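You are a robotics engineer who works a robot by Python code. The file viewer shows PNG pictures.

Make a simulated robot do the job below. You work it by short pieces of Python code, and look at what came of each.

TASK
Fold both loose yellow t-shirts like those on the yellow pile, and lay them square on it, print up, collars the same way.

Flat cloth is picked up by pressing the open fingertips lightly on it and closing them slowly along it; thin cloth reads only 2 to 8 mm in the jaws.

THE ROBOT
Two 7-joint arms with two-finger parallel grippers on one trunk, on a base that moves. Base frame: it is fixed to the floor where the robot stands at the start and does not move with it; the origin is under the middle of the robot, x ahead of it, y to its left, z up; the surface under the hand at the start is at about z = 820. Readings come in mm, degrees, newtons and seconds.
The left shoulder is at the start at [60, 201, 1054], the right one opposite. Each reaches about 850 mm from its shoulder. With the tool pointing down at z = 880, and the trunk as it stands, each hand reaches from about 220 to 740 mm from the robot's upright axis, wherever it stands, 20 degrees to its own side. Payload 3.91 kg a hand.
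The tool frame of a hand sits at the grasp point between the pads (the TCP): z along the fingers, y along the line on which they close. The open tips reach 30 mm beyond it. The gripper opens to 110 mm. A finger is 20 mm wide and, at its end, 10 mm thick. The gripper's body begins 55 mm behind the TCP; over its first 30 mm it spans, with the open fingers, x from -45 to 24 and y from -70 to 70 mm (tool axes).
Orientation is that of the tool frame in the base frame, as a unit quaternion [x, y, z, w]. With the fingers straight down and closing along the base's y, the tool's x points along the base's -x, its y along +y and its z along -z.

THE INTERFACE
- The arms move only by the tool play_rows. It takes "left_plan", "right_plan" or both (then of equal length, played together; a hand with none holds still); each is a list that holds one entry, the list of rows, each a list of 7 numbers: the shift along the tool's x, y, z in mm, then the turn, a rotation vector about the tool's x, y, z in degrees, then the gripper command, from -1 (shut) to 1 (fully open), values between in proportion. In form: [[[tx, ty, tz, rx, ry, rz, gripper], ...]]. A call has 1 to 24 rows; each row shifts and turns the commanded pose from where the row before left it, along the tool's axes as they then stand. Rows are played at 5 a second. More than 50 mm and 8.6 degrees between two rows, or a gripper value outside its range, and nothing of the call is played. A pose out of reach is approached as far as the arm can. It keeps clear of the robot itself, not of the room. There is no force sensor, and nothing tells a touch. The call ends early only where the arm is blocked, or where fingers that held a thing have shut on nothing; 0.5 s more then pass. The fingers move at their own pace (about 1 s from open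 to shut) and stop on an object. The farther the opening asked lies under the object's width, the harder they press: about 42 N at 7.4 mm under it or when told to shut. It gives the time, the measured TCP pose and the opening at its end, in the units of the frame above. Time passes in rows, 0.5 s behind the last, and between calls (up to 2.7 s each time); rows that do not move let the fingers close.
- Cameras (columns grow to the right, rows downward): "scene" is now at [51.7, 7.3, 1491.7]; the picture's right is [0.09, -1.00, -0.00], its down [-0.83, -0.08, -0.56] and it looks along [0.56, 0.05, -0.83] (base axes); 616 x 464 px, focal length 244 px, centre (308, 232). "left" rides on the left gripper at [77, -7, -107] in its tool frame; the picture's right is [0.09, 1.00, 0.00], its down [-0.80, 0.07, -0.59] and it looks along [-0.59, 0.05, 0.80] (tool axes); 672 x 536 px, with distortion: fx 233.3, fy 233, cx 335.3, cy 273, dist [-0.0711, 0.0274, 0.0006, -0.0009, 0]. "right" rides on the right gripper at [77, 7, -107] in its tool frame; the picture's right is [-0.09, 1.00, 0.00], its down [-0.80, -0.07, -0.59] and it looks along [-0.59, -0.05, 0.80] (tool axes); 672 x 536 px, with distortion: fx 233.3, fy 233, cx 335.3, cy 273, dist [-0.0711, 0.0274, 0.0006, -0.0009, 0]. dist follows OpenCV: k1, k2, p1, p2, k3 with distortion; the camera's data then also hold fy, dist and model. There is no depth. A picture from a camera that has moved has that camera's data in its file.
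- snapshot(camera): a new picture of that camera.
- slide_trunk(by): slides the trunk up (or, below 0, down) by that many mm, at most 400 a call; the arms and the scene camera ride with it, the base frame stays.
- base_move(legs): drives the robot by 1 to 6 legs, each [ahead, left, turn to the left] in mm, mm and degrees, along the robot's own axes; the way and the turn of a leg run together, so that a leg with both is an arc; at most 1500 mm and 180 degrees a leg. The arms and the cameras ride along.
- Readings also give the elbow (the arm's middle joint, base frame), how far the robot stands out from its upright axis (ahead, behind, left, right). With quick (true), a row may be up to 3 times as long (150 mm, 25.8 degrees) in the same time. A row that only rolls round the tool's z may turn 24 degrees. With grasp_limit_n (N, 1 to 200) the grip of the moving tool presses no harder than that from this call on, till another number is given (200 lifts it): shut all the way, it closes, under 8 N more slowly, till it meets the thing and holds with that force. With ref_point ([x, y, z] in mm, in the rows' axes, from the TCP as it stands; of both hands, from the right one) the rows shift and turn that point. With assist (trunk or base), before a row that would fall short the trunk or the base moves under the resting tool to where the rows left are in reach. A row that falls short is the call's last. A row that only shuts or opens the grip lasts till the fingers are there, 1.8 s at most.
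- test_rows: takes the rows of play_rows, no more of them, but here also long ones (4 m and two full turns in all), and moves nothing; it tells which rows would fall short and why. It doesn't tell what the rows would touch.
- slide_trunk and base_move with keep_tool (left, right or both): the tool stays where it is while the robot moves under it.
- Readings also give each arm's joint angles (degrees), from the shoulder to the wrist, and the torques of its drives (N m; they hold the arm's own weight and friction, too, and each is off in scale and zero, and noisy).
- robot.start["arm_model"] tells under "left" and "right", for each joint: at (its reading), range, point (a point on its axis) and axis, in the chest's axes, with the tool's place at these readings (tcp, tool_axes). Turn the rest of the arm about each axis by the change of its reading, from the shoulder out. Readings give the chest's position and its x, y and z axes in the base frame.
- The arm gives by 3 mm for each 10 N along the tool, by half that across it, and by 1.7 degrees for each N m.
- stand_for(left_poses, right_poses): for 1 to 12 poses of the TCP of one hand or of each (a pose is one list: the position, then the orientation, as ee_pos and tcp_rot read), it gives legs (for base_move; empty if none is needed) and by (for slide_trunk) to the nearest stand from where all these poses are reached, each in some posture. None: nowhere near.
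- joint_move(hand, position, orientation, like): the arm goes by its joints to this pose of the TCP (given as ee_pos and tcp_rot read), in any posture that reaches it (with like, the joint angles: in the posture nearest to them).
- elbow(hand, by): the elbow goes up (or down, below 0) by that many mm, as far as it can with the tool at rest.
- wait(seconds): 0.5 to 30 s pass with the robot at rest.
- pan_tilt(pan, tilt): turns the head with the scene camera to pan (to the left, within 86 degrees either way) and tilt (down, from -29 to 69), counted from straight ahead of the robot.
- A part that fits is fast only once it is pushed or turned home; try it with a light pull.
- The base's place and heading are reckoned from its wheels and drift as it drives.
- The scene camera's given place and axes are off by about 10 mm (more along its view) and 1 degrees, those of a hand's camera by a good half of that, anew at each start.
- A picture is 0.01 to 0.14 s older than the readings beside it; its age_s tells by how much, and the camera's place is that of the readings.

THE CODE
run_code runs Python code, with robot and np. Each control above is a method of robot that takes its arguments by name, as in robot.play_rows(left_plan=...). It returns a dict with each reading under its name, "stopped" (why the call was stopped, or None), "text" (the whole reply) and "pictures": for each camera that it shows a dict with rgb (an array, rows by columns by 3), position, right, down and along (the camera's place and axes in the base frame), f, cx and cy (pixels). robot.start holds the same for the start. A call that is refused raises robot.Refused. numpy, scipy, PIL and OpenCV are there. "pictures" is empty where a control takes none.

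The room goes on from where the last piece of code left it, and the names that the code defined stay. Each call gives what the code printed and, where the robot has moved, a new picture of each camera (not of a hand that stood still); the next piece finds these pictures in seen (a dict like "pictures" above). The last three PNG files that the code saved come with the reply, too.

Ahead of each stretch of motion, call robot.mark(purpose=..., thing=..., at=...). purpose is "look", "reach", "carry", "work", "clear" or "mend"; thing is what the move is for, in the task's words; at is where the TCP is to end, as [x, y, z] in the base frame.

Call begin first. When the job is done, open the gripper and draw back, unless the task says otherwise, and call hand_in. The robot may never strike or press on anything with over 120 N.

Request:
begin()

```text
The code runs in /workdir/runs/start0.
time: 0.0
left_ee_pos: [482.9, 199.4, 1130.6]
left_tcp_rot: [0.0, 1.0, 0.0, -0.001]
left_opening: 110.1
left_joint angles: [-13.8, 21.6, -0.8, 77.5, -19.3, 85.9, 15.3]
left_joint torques: [-4.66, -11.03, 3.13, -4.52, -0.03, 0.08, 0.02]
left_elbow: [181.0, 281.0, 1359.0]
right_ee_pos: [400.1, -195.7, 1077.3]
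right_tcp_rot: [0.0, 1.0, 0.0, -0.001]
right_opening: 110.1
right_joint angles: [-6.6, 10.3, 8.5, 102.1, -21.7, 74.2, 22.1]
right_joint torques: [-4.23, -6.24, 3.13, -8.19, -0.1, -0.04, -0.08]
right_elbow: [120.0, -309.0, 1368.0]
trunk travel left (down, up): [-498.0, 92.0]
robot x, y, heading: [-1.6, -3.4, -0.0]
stands out: [530.0, 290.0, 350.0, 380.0]
chest position: [1.7, -0.0, 1053.3]
chest axes: [[1.0, 0.0, -0.0017], [0.0, 1.0, 0.0], [0.0017, 0.0, 1.0]]
head pan, tilt: [5.3, 55.9]
at 0 s; pictures: scene, right, left
```

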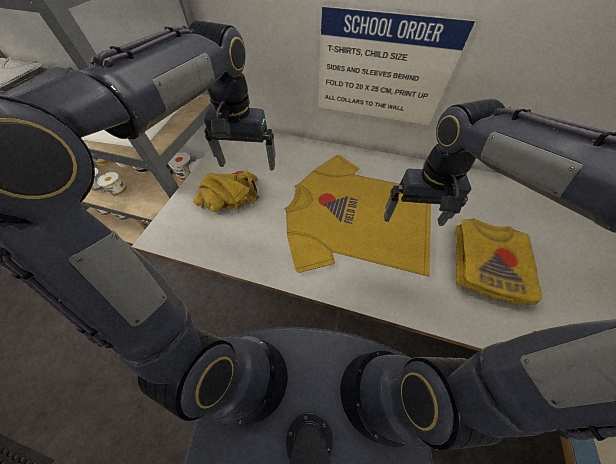

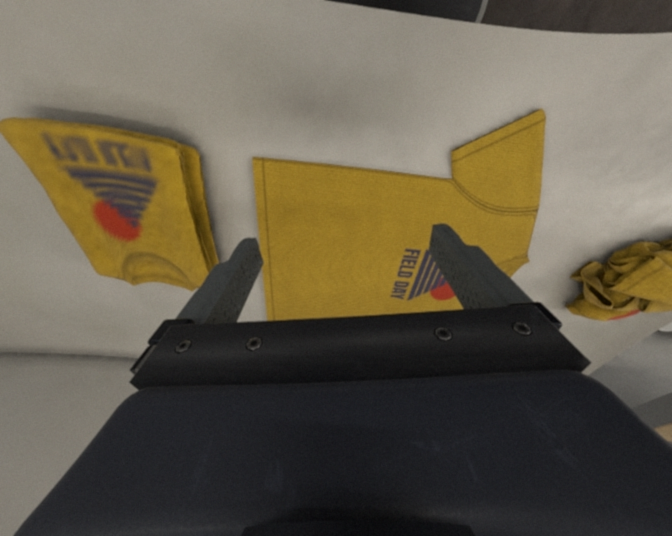

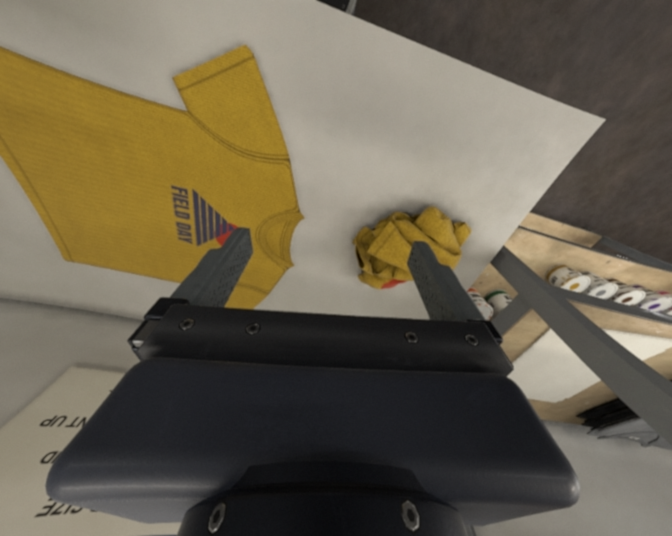

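```python
import numpy as np, cv2, json
from PIL import Image
from scipy.spatial.transform import Rotation as R
print(robot.start.keys())
for k,v in robot.start.items():
    if k not in ('pictures','text'): print(k, v)
for c,p in robot.start['pictures'].items():
    print(c, {k:v for k,v in p.items() if k!='rgb'})
im=robot.start['pictures']['scene']['rgb']
Image.fromarray(im).resize((1848,1392),Image.LANCZOS).save('s.png')
print([m for m in dir(robot) if not m.startswith('_')])
```

```text
dict_keys(['stopped', 'text', 'time', 'left_ee_pos', 'left_tcp_rot', 'left_opening', 'left_joint angles', 'left_joint torques', 'left_elbow', 'right_ee_pos', 'right_tcp_rot', 'right_opening', 'right_joint angles', 'right_joint torques', 'right_elbow', 'trunk travel left (down, up)', 'robot x, y, heading', 'stands out', 'chest position', 'chest axes', 'head pan, tilt', 'pictures', 'arm_model'])
stopped None
time 0.0
left_ee_pos [482.9, 199.4, 1130.6]
left_tcp_rot [0.0, 1.0, 0.0, -0.001]
left_opening 110.1
left_joint angles [-13.8, 21.6, -0.8, 77.5, -19.3, 85.9, 15.3]
left_joint torques [-4.66, -11.03, 3.13, -4.52, -0.03, 0.08, 0.02]
left_elbow [181.0, 281.0, 1359.0]
right_ee_pos [400.1, -195.7, 1077.3]
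right_tcp_rot [0.0, 1.0, 0.0, -0.001]
right_opening 110.1
right_joint angles [-6.6, 10.3, 8.5, 102.1, -21.7, 74.2, 22.1]
right_joint torques [-4.23, -6.24, 3.13, -8.19, -0.1, -0.04, -0.08]
right_elbow [120.0, -309.0, 1368.0]
trunk travel left (down, up) [-498.0, 92.0]
robot x, y, heading [-1.6, -3.4, -0.0]
stands out [530.0, 290.0, 350.0, 380.0]
chest position [1.7, -0.0, 1053.3]
chest axes [[1.0, 0.0, -0.0017], [0.0, 1.0, 0.0], [0.0017, 0.0, 1.0]]
head pan, tilt [5.3, 55.9]
arm_model {'left': {'at': [-13.79, 21.58, -0.82, 77.47, -19.26, 85.88, 15.26], 'range': [[-129.0, 129.0], [-84.0, 118.0], [-147.0, 147.0], [2.0, 152.0], [-164.0, 164.0], [-115.0, 115.0], [-172.0, 172.0]], 'point': [[58.5, 146.3, -150.9], [58.3, 201.5, 0.3], [94.3, 225.4, 92.0], [178.5, 281.4, 305.9], [274.6, 255.2, 298.9], [478.8, 199.6, 284.1], [478.9, 199.6, 214.1]], 'axis': [[-0.0016, 0.3429, 0.9394], [0.239, 0.9123, -0.3327], [-0.3557, -0.2366, -0.9042], [0.226, 0.917, -0.3288], [-0.9625, 0.2623, 0.07], [0.2629, 0.9648, 0.0003], [-0.0019, 0.0002, 1.0]], 'slides': [False, False, False, False, False, False, False], 'tcp': [479.1, 199.5, 79.1], 'tool_axes': [[-1.0, -0.0003, -0.0019], [-0.0003, 1.0, -0.0002], [0.0019, -0.0002, -1.0]]}, 'right': {'at': [-6.58, 10.34, 8.45, 102.14, -21.71, 74.17, 22.13], 'range': [[-129.0, 129.0], [-84.0, 118.0], [-147.0, 147.0], [2.0, 152.0], [-164.0, 164.0], [-115.0, 115.0], [-172.0, 172.0]], 'point': [[58.5, -146.2, -150.9], [58.3, -201.4, 0.3], [76.2, -233.6, 94.8], [118.0, -308.8, 315.2], [207.0, -272.6, 288.1], [396.2, -195.6, 230.6], [396.3, -195.6, 160.6]], 'axis': [[0.0016, 0.3429, -0.9394], [-0.1152, 0.9332, 0.3404], [0.1768, -0.318, 0.9315], [-0.2576, 0.8984, 0.3556], [0.8915, 0.3629, -0.2711], [-0.3772, 0.9261, -0.0005], [0.0017, 0.0002, -1.0]], 'slides': [False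, False, False, False, False, False, False], 'tcp': [396.5, -195.6, 25.6], 'tool_axes': [[-1.0, -0.0005, -0.0017], [-0.0005, 1.0, 0.0002], [0.0017, 0.0002, -1.0]]}}
scene {'position': array([  51.7,    7.3, 1491.7]), 'right': array([ 9.250e-02, -9.957e-01, -2.000e-04]), 'down': array([-0.8259, -0.0766, -0.5586]), 'along': array([ 0.5562,  0.0518, -0.8295]), 'f': 244.0, 'cx': 308.0, 'cy': 232.0, 'age_s': 0.132}
right {'position': array([ 323.4, -189.5, 1184.5]), 'right': array([0.0871, 0.9962, 0.0017]), 'down': array([ 0.803 , -0.0713,  0.5918]), 'along': array([ 0.5897, -0.0501, -0.8061]), 'f': 233.3, 'cx': 335.3, 'cy': 273.0, 'fy': 233.0, 'dist': array([-0.0711,  0.0274,  0.0006, -0.0009,  0.    ]), 'model': 'radial', 'age_s': 0.131}
left {'position': array([ 405.9,  192.1, 1237.4]), 'right': array([-0.0886,  0.9961,  0.0018]), 'down': array([0.8027, 0.0703, 0.5923]), 'along': array([ 0.5899,  0.054 , -0.8058]), 'f': 233.3, 'cx': 335.3, 'cy': 273.0, 'fy': 233.0, 'dist': array([-0.0711,  0.0274,  0.0006, -0.0009,  0.    ]), 'model': 'radial', 'age_s': 0.099}
['Refused', 'start']
at 0 s; pictures: s.png
```

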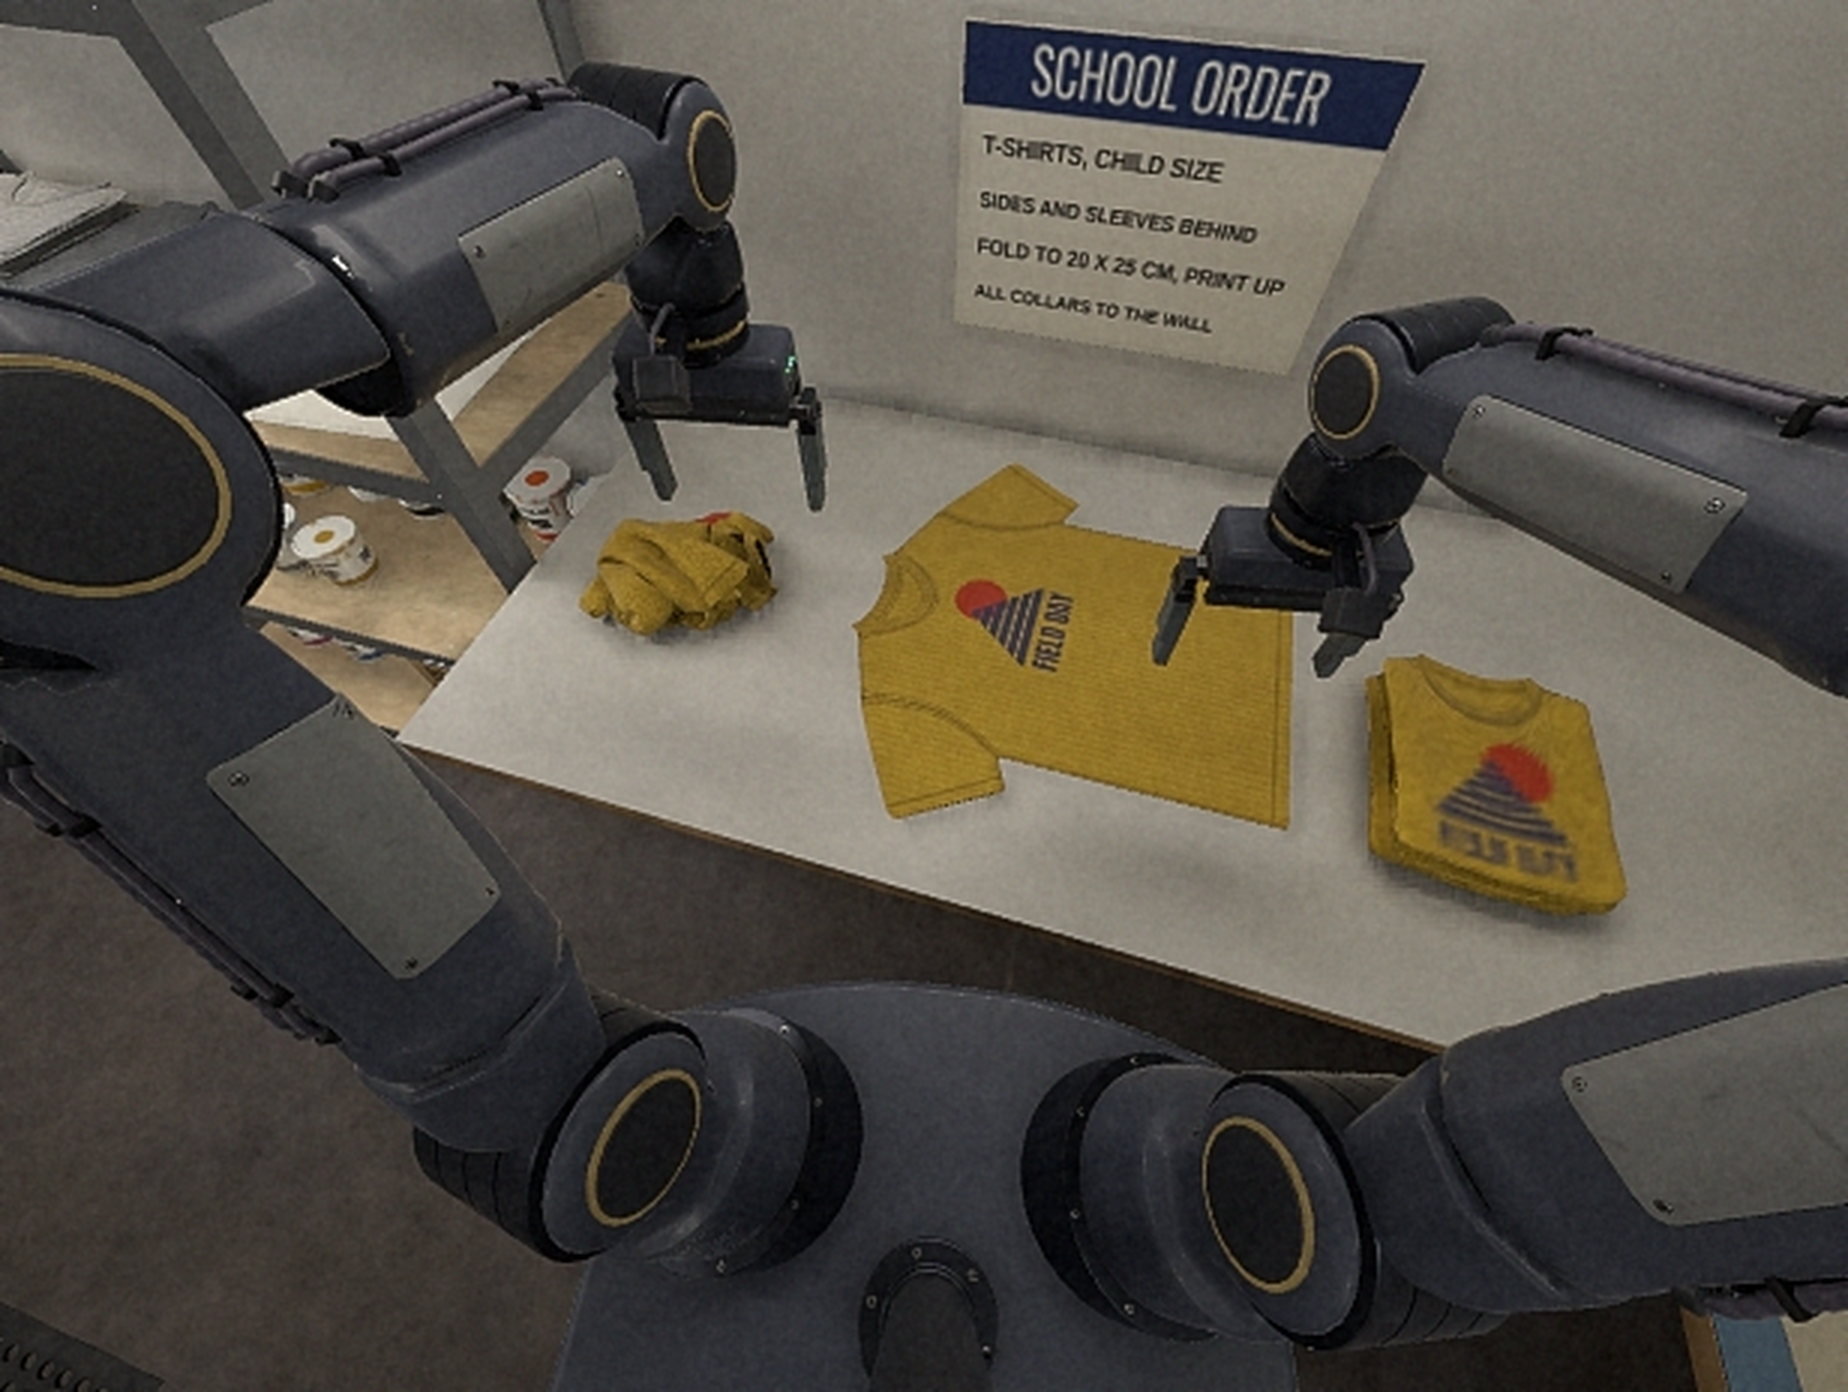

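```python
from PIL import ImageDraw
def proj(p,P):
    P=np.asarray(P,float); d=P-p['position']
    x=d@p['right']; y=d@p['down']; z=d@p['along']
    z=np.where(z<1,np.nan,z)
    x=x/z;y=y/z
    if 'dist' in p and p['dist'] is not None:
        k1,k2,p1,p2,k3=p['dist']; r2=x*x+y*y
        f=1+k1*r2+k2*r2*r2+k3*r2**3
        x,y=x*f+2*p1*x*y+p2*(r2+2*x*x), y*f+p1*(r2+2*y*y)+2*p2*x*y
    return np.stack([p['cx']+p['f']*x,p['cy']+p.get('fy',p['f'])*y],-1)
def ray(p,u,v):
    if 'dist' in p and p['dist'] is not None:
        K=np.array([[p['f'],0,p['cx']],[0,p.get('fy',p['f']),p['cy']],[0,0,1]])
        x,y=cv2.undistortPointsIter(np.array([[[u,v]]],float),K,np.array(p['dist'],float),None,None,(3,100,1e-9))[0,0]
    else: x=(u-p['cx'])/p['f'];y=(v-p['cy'])/p['f']
    d=p['along']+x*p['right']+y*p['down']; return d/np.linalg.norm(d)
def onz(p,u,v,z=820):
    d=ray(p,u,v); return p['position']+d*(z-p['position'][2])/d[2]
def tri(obs):
    A=np.zeros((3,3));b=np.zeros(3)
    for p,u,v in obs:
        d=ray(p,u,v);M=np.eye(3)-np.outer(d,d);A+=M;b+=M@p['position']
    X=np.linalg.solve(A,b)
    return X,[np.round(proj(p,X)-[u,v],1) for p,u,v in obs]
def top(p,z=820,xr=(100,950),yr=(-800,750),s=1.0,name=None,grid=True,gain=1.3,step=50):
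    xs=np.arange(xr[1],xr[0],-1/s); ys=np.arange(yr[1],yr[0],-1/s)
    Y,X=np.meshgrid(ys,xs)
    uv=proj(p,np.stack([X,Y,np.full_like(X,z)],-1)).astype(np.float32)
    uv=np.nan_to_num(uv,nan=-10)
    o=cv2.remap(p['rgb'],uv[...,0],uv[...,1],cv2.INTER_CUBIC)
    o=np.clip(o*gain,0,255).astype(np.uint8)
    I=Image.fromarray(o);D=ImageDraw.Draw(I,'RGBA')
    if grid:
        for x in range(int(np.ceil(xr[0]/step)*step),int(xr[1]),step):
            r=(xr[1]-x)*s; D.line([(0,r),(I.width,r)],fill=(0,200,255,110 if x%100==0 else 45)); D.text((2,r-11),str(x),fill=(255,0,0,255))
        for y in range(int(np.ceil(yr[0]/step)*step),int(yr[1]),step):
            c=(yr[1]-y)*s; D.line([(c,0),(c,I.height)],fill=(0,200,255,110 if y%100==0 else 45)); D.text((c+2,2),str(y),fill=(255,0,0,255))
    if name: I.save(name)
    return I
P0=robot.start['pictures']
for c in P0: top(P0[c],name=c+'_top.png')
```

```text
at 0 s; pictures: scene_top.png, right_top.png, left_top.png
```

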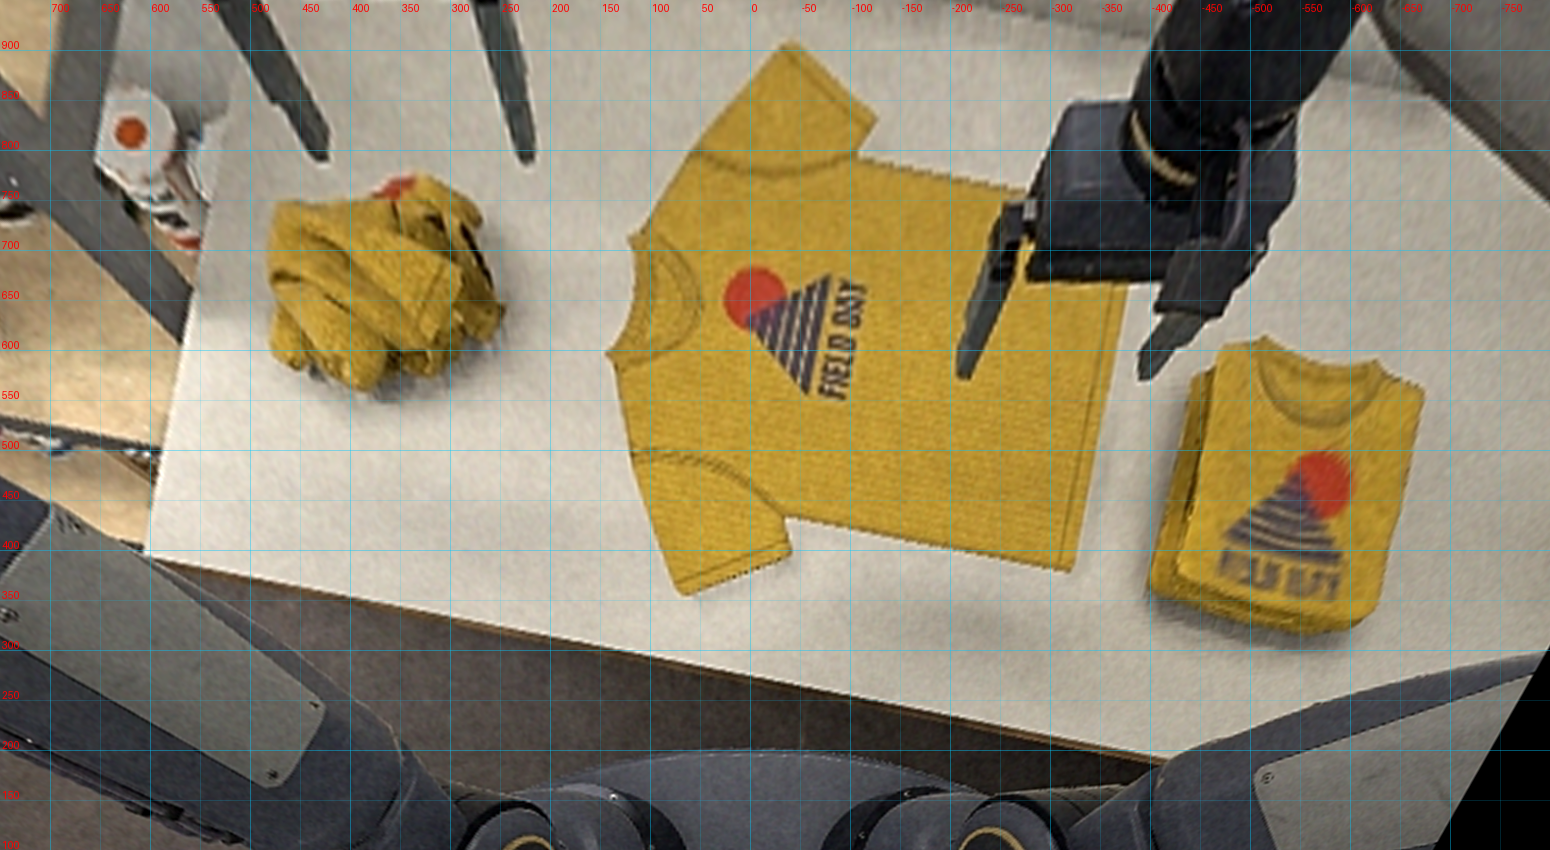

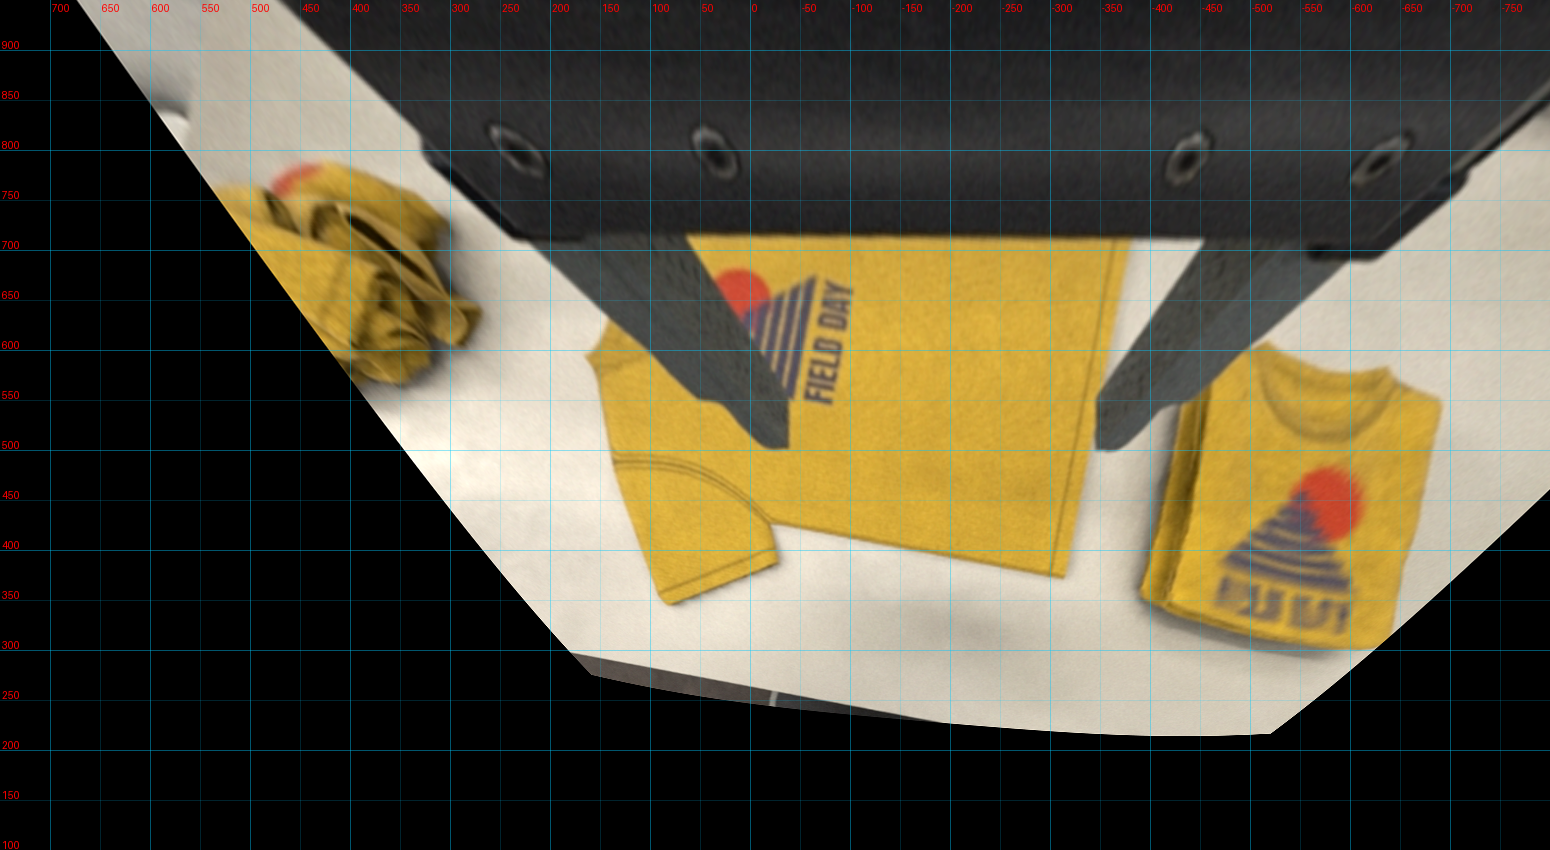

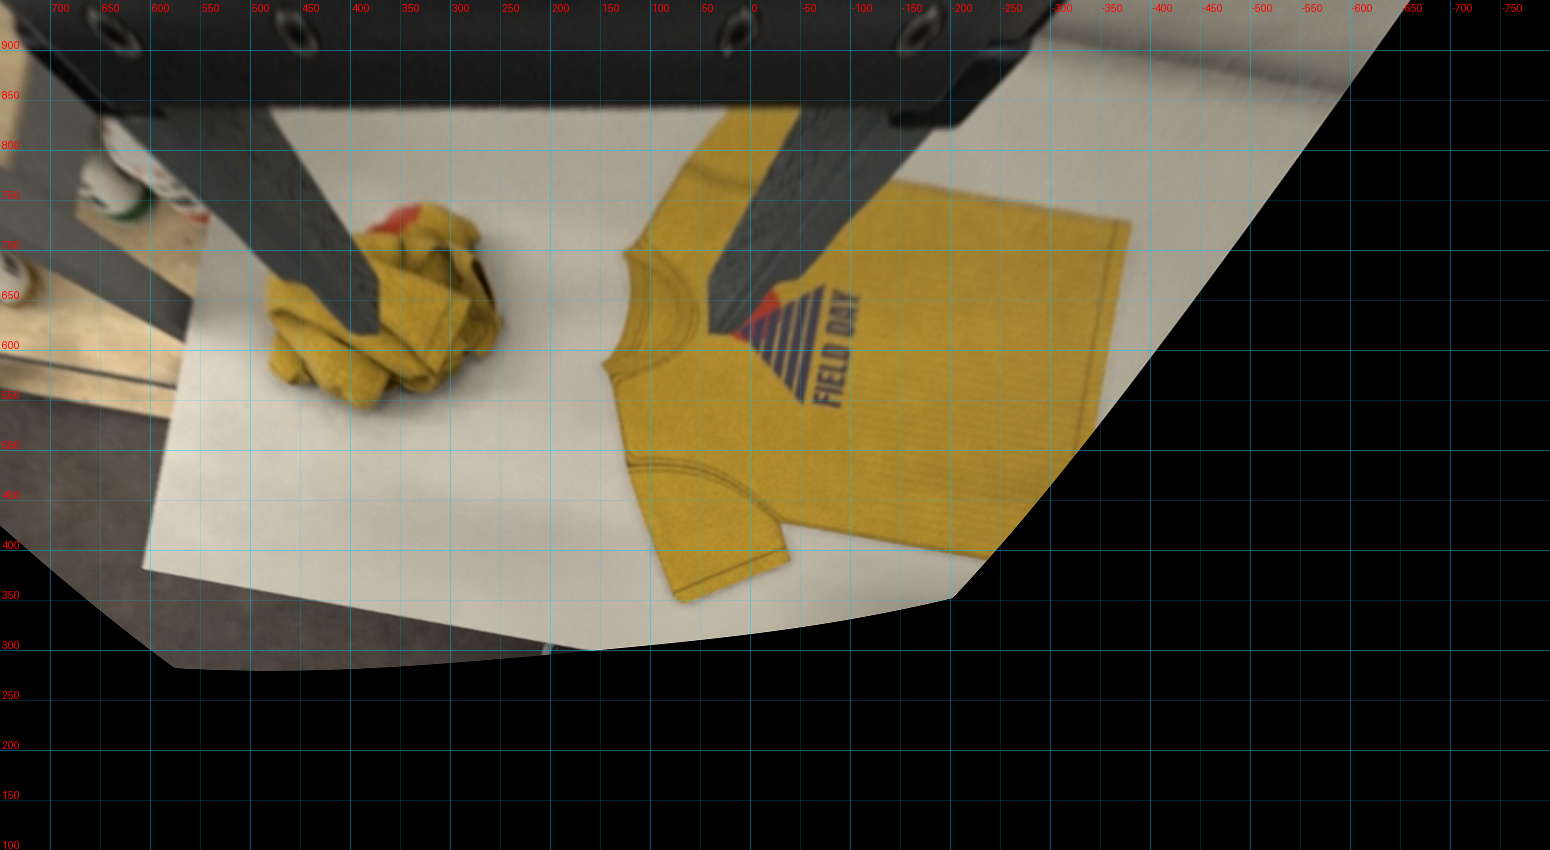

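```python
import time
def crop(p,box,s=4,name=None,gain=1.3,ticks=20):
    im=np.clip(p['rgb'].astype(float)*gain,0,255).astype(np.uint8)
    I=Image.fromarray(im).crop(box).resize(((box[2]-box[0])*s,(box[3]-box[1])*s),Image.BICUBIC)
    D=ImageDraw.Draw(I,'RGBA')
    if ticks:
        for u in range(-(-box[0]//ticks)*ticks,box[2],ticks):
            c=(u-box[0]+.5)*s; D.line([(c,0),(c,8)],fill=(255,0,0,255)); D.text((c+2,8),str(u),fill=(255,0,0,255))
        for v in range(-(-box[1]//ticks)*ticks,box[3],ticks):
            c=(v-box[1]+.5)*s; D.line([(0,c),(8,c)],fill=(255,0,0,255)); D.text((10,c-5),str(v),fill=(255,0,0,255))
    if name: I.save(name)
    return I
crop(P0['left'],(150,20,500,310),4,'a.png')
crop(P0['right'],(0,90,340,330),4,'b.png')
crop(P0['right'],(400,90,672,330),5,'c.png')
```

```text
at 0 s; pictures: a.png, b.png, c.png
```

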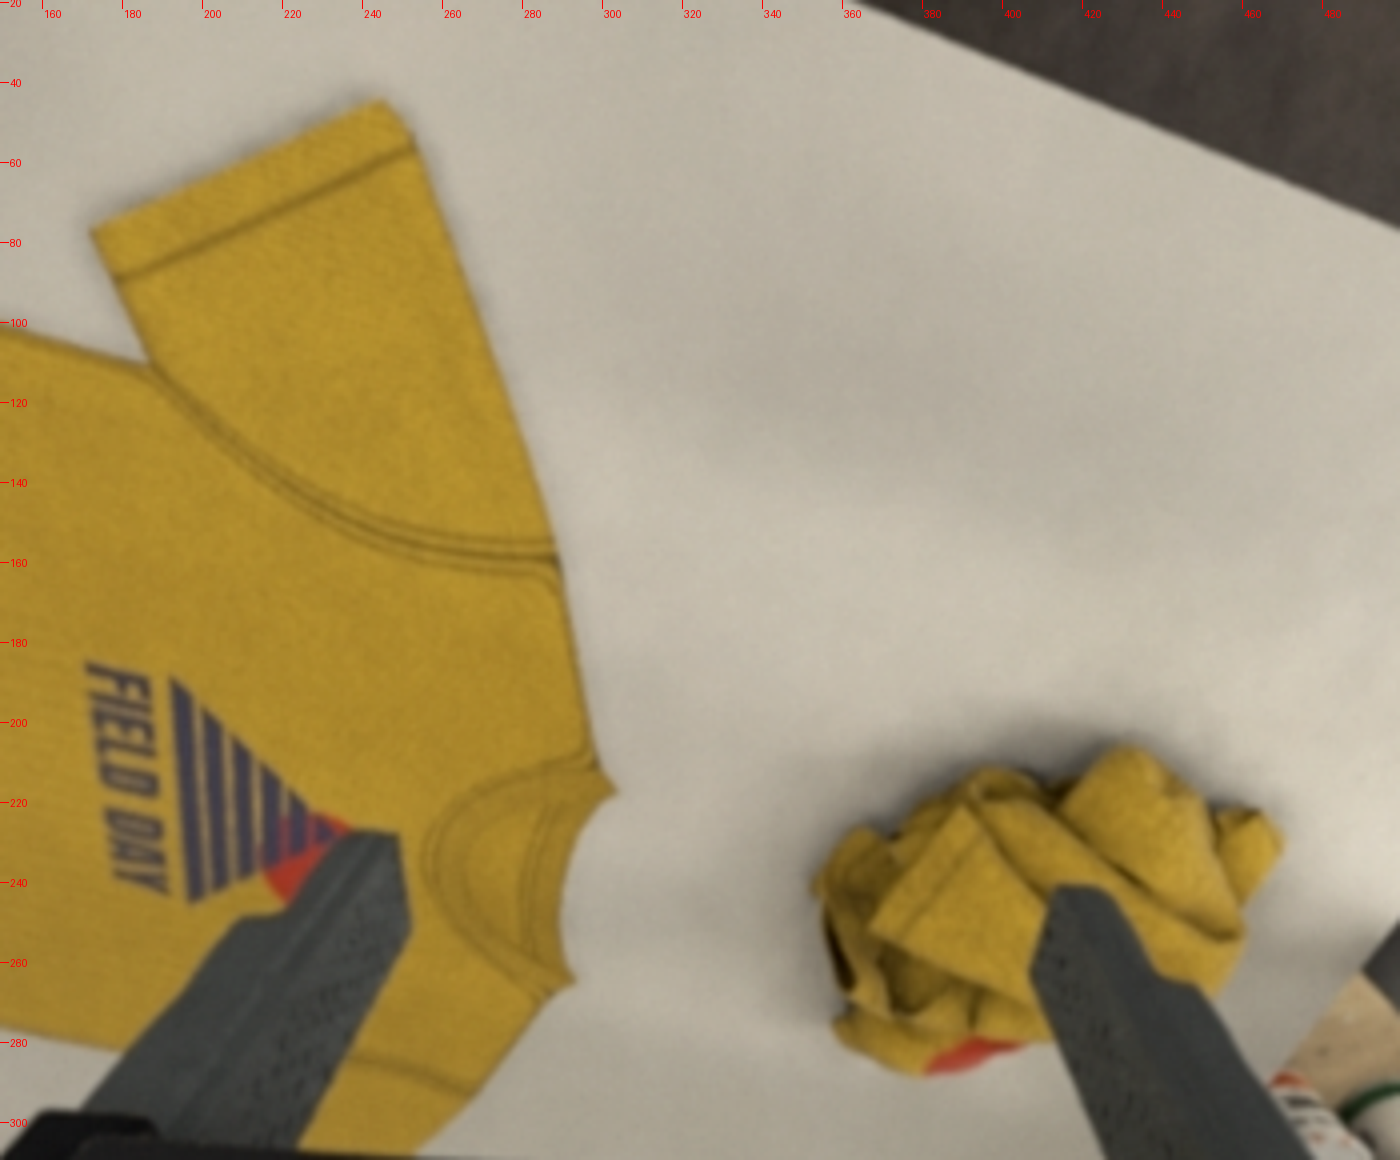

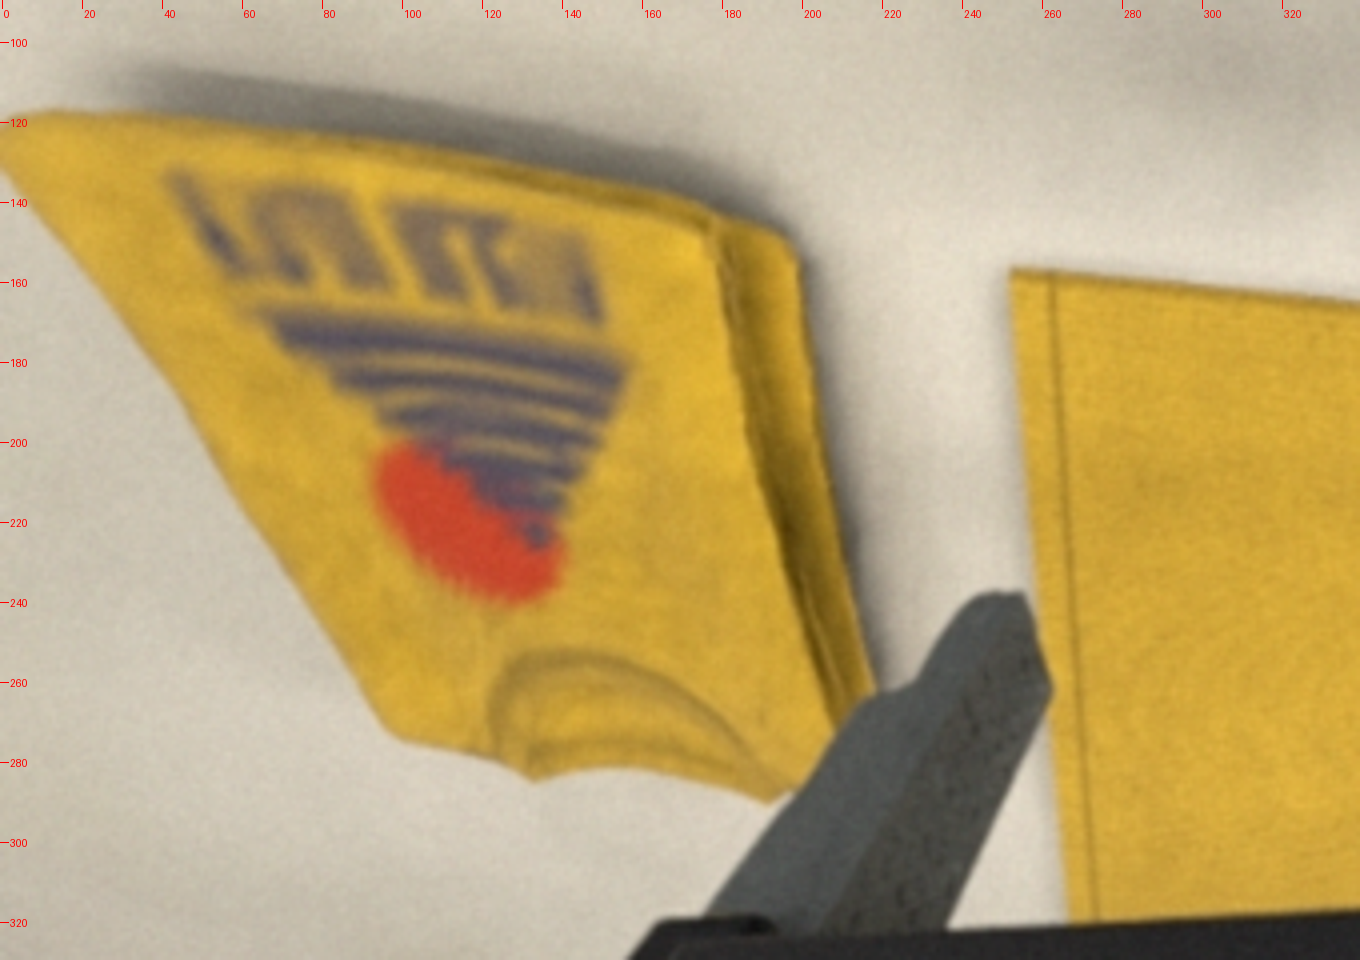

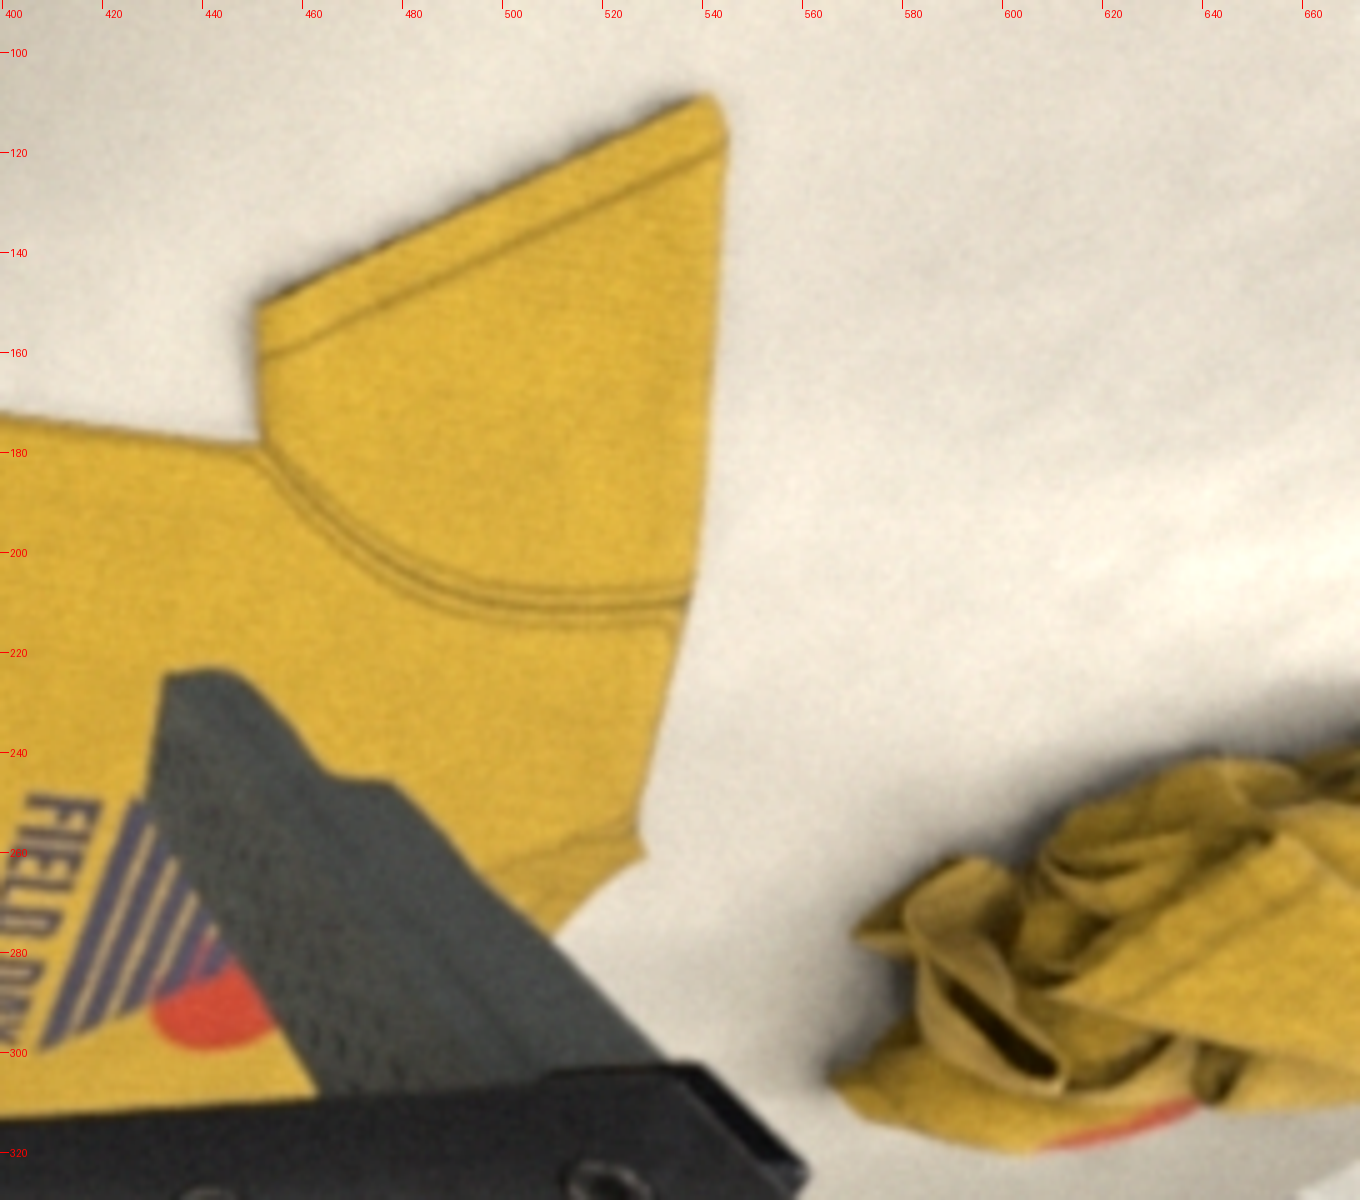

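```python
crop(P0['scene'],(270,140,450,290),8,'a.png',ticks=10)
crop(P0['scene'],(440,200,560,320),9,'b.png',ticks=10)
crop(P0['scene'],(120,150,280,260),9,'c.png',ticks=10)
L,Rr,S=P0['left'],P0['right'],P0['scene']
print(tri([(L,171.5,77),(Rr,450.5,150.3)]))
print(tri([(L,187,110.5),(Rr,452,177.5)]))
print(tri([(L,303.8,217),(Rr,529,260.3)]))
print(tri([(L,191.7,188.5),(Rr,426,248.5)]))
print(tri([(L,196.5,245),(Rr,407,300)]))
print(tri([(L,288.5,159),(Rr,537,209)]))
```

```text
(array([387.38571969, -33.64903858, 830.57052303]), [array([-0.1, -2. ]), array([-0.5,  1.8])])
(array([424.88631033, -23.91838047, 829.50391509]), [array([ 0.1, -1.4]), array([-0.4,  1.3])])
(array([579.93555015, 150.18490377, 835.23725698]), [array([-0.2,  0.6]), array([ 0.2, -0.6])])
(array([542.8625724 , -46.91367048, 830.31404123]), [array([0. , 0.1]), array([ 0. , -0.1])])
(array([661.16080052, -69.03455377, 830.40737109]), [array([-0.5,  1.3]), array([ 0.3, -1.3])])
(array([481.54149402, 124.60495842, 833.30533202]), [array([ 0.1, -0.3]), array([-0.2,  0.3])])
at 0 s; pictures: a.png, b.png, c.png
```

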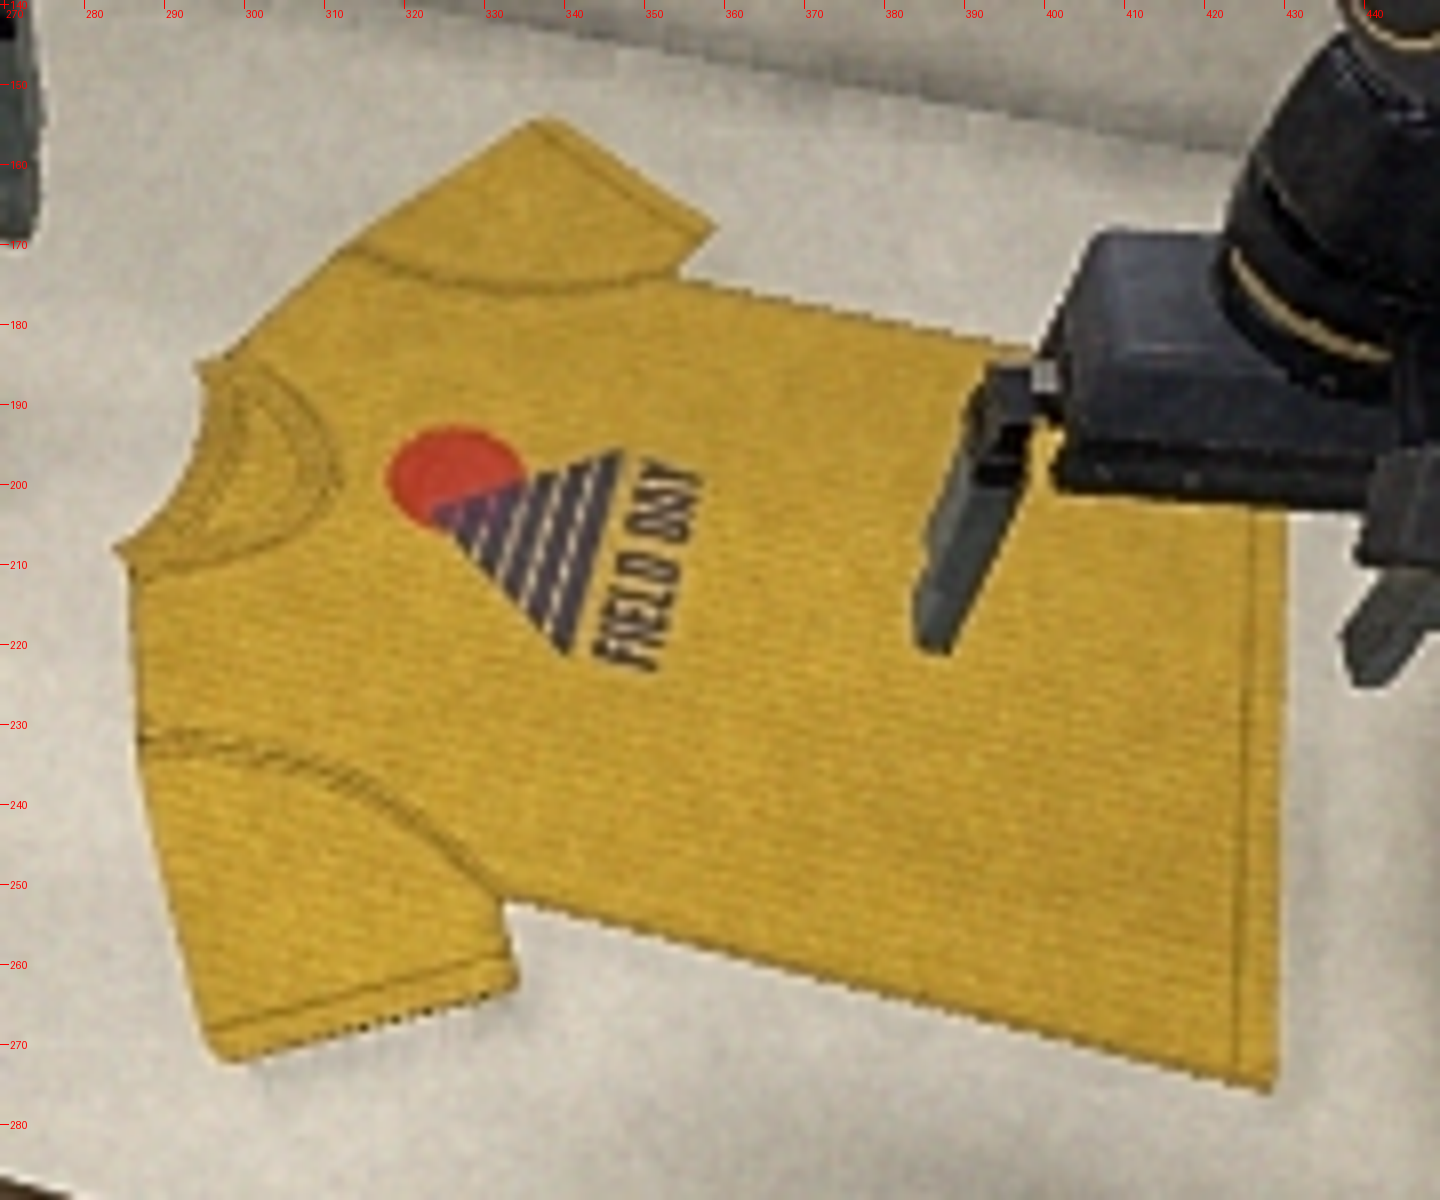

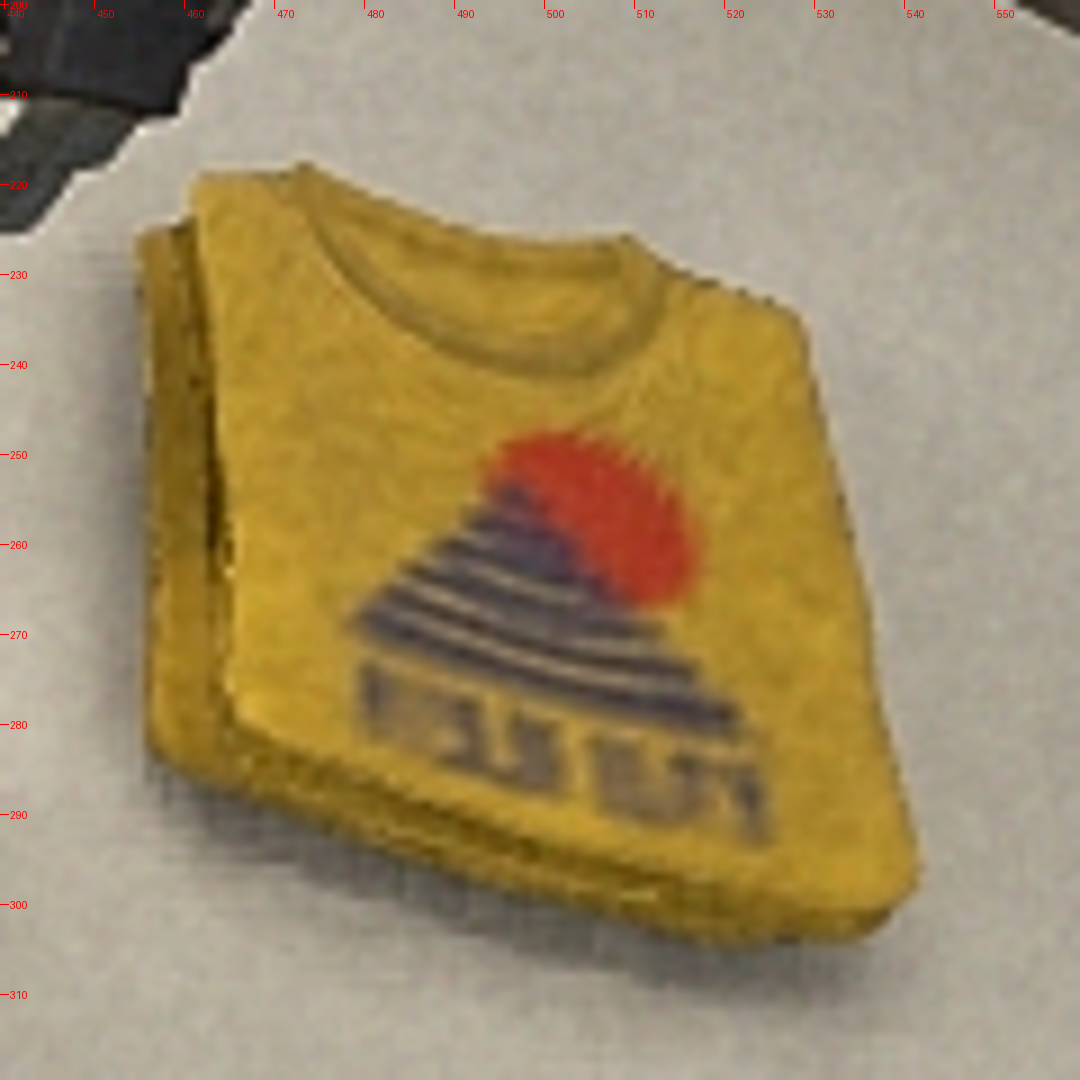

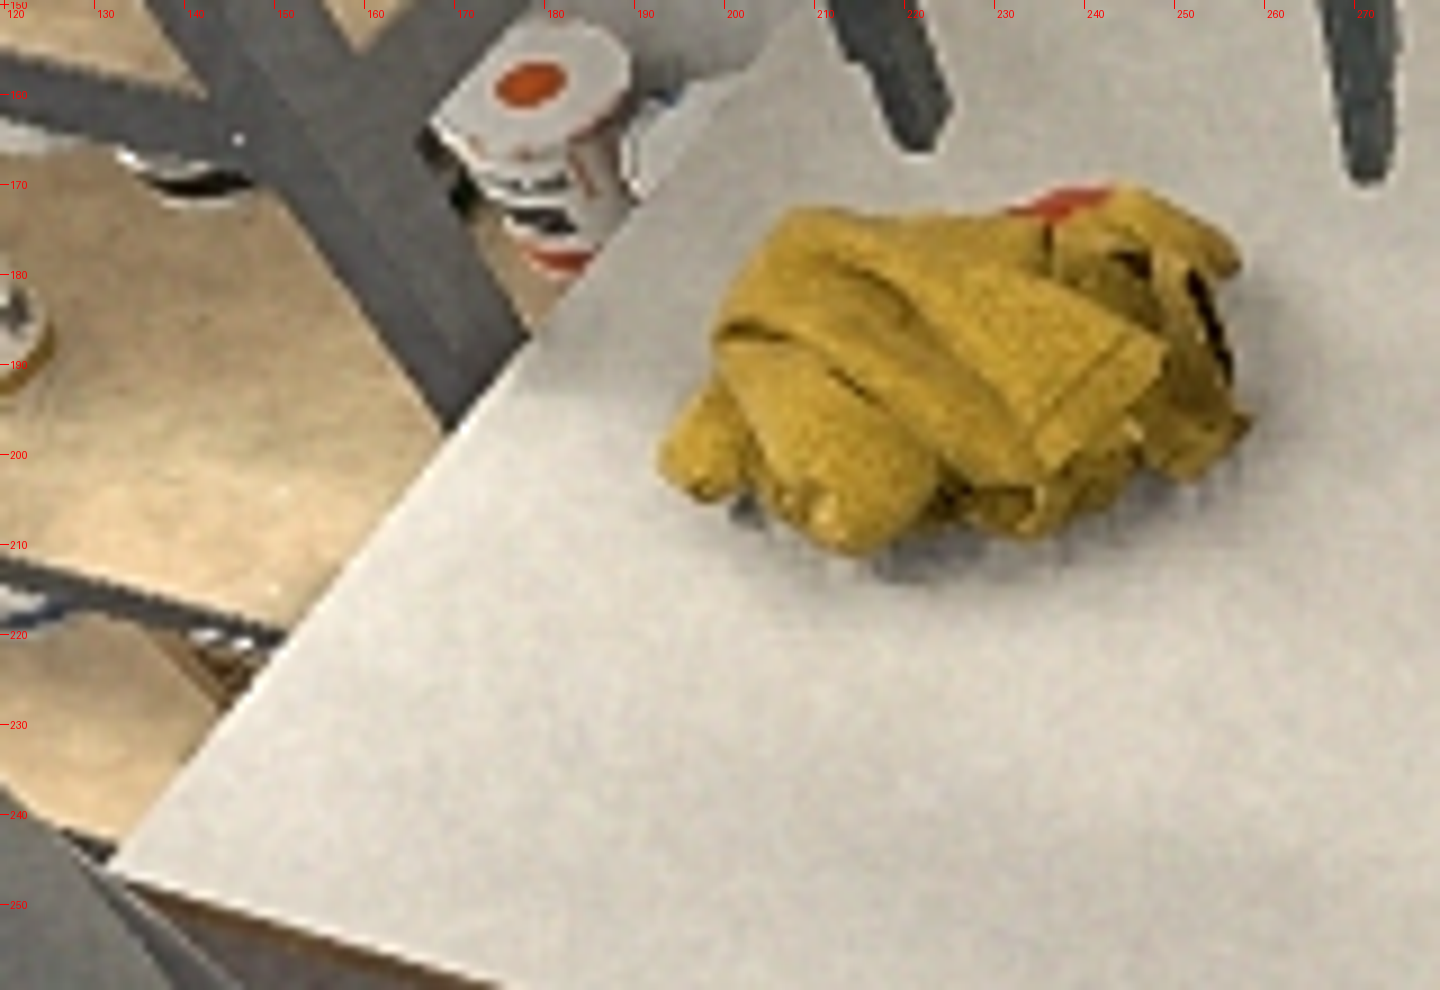

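```python
from scipy.optimize import least_squares
def corr(p,c):
    q=dict(p); A=np.stack([p['right'],p['down'],p['along']],1)
    U,_,Vt=np.linalg.svd(A);A=U@Vt
    q['position']=p['position']+A@c[:3]
    B=A@R.from_rotvec(np.radians(c[3:6])).as_matrix()
    q['right'],q['down'],q['along']=B[:,0],B[:,1],B[:,2]
    return q
pts={ # name: obs, on-plane offset (None = free)
 'slv_in':({'left':(171.5,77),'right':(450.5,150.3),'scene':(334.3,262.7)},None),
 'pit':({'left':(187,110.5),'right':(452,177.5),'scene':(332.3,252)},3),
 'colN':({'left':(303.8,217),'right':(529,260.3),'scene':(283.4,207.8)},3),
 'colF':({'left':(293.5,264.7),'scene':(293.7,185)},3),
 'triN':({'left':(191.7,188.5),'right':(426,248.5),'scene':(340.2,221.7)},4),
 'triF':({'left':(196.5,245),'right':(407,300),'scene':(347.3,195.5)},4),
 'shN':({'left':(288.5,159),'right':(537,209),'scene':(286.6,232.5)},3),
 'shF':({'left':(268,293),'scene':(312.3,170.5)},3),
 'hemN':({'right':(251.7,156.3),'scene':(428.7,276)},3),
 'tcorner':({'left':(605.5,119),'scene':(131.3,246.3)},0),
 'pcolL':({'right':(191.5,290.3),'scene':(473,217.3)},None),
 'pcolR':({'right':(133,284.7),'scene':(509.3,225.3)},None),
 'ptriL':({'right':(157.5,179),'scene':(477.5,269)},None),
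 'papex':({'right':(134,227),'scene':(496.3,253)},None),
 'hemc':({'left':(366.7,252.5),'right':(609,288),'scene':(249,188)},None),
 'hemc2':({'left':(391.5,220),'right':(655,256.5),'scene':(235.3,201.5)},None),
}
fix=[('scene',(221.5,165.3),[482.9,259.4,1100.6]),('scene',(271.3,168.8),[482.9,139.4,1100.6]),('scene',(386.3,220),[400.1,-135.7,1047.3]),('scene',(440.5,224),[400.1,-255.7,1047.3])]
cams=['scene','left','right'];names=list(pts)
def res(x):
    C={c:corr(P0[c],x[6*i:6*i+6]) for i,c in enumerate(cams)};zt=x[18];r=[]
    r+=list(x[0:3]/[6,6,10])+list(x[3:6]/.7)+list(x[6:9]/[3,3,5])+list(x[9:12]/.4)+list(x[12:15]/[3,3,5])+list(x[15:18]/.4)+[(zt-820)/4]
    for j,n in enumerate(names):
        X=x[19+3*j:22+3*j];o,h=pts[n]
        for c,uv in o.items(): r+=list((proj(C[c],X)-uv)/.5)
        if h is not None: r.append((X[2]-zt-h)/1.5)
    for c,uv,X in fix: r+=list((proj(C[c],X)-uv)/1.0)
    return np.array(r)
x0=np.r_[np.zeros(18),820,np.concatenate([tri([(P0[c],*uv) for c,uv in pts[n][0].items()])[0] for n in names])]
sol=least_squares(res,x0,loss='soft_l1');x=sol.x
np.set_printoptions(precision=2,suppress=True,linewidth=160)
CAL={c:x[6*i:6*i+6] for i,c in enumerate(cams)};print(CAL,x[18],sol.cost)
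for j,n in enumerate(names): print(n,x[19+3*j:22+3*j])
print(res(x)[-8:])
```

```text
{'scene': array([-0.93, -4.15, -2.28, -0.5 , -0.33, -0.27]), 'left': array([ 3.48,  2.25, -4.22, -0.28, -0.36,  0.13]), 'right': array([-1.62,  1.95,  6.26,  0.1 , -0.04, -0.3 ])} 823.9371217391156 11.75979368228131
slv_in [388.99 -36.82 827.45]
pit [426.76 -27.28 826.41]
colN [585.8  150.14 827.3 ]
colF [697.76 128.35 827.09]
triN [545.23 -50.45 828.08]
triF [664.24 -72.51 828.56]
shN [485.12 123.78 826.24]
shF [784.73  65.63 827.01]
hemN [ 374.58 -313.47  826.85]
tcorner [385.48 608.97 824.24]
pcolL [ 557.1  -453.63  888.92]
pcolR [ 548.45 -568.72  873.53]
ptriL [ 380.66 -421.16  883.03]
papex [ 441.15 -493.5   879.64]
hemc [622.53 270.96 877.16]
hemc2 [561.69 304.35 871.15]
[-0.28 -0.22 -0.23 -0.34  0.24 -0.5   0.07 -0.3 ]
at 0 s; pictures: none, as the robot has not moved
```

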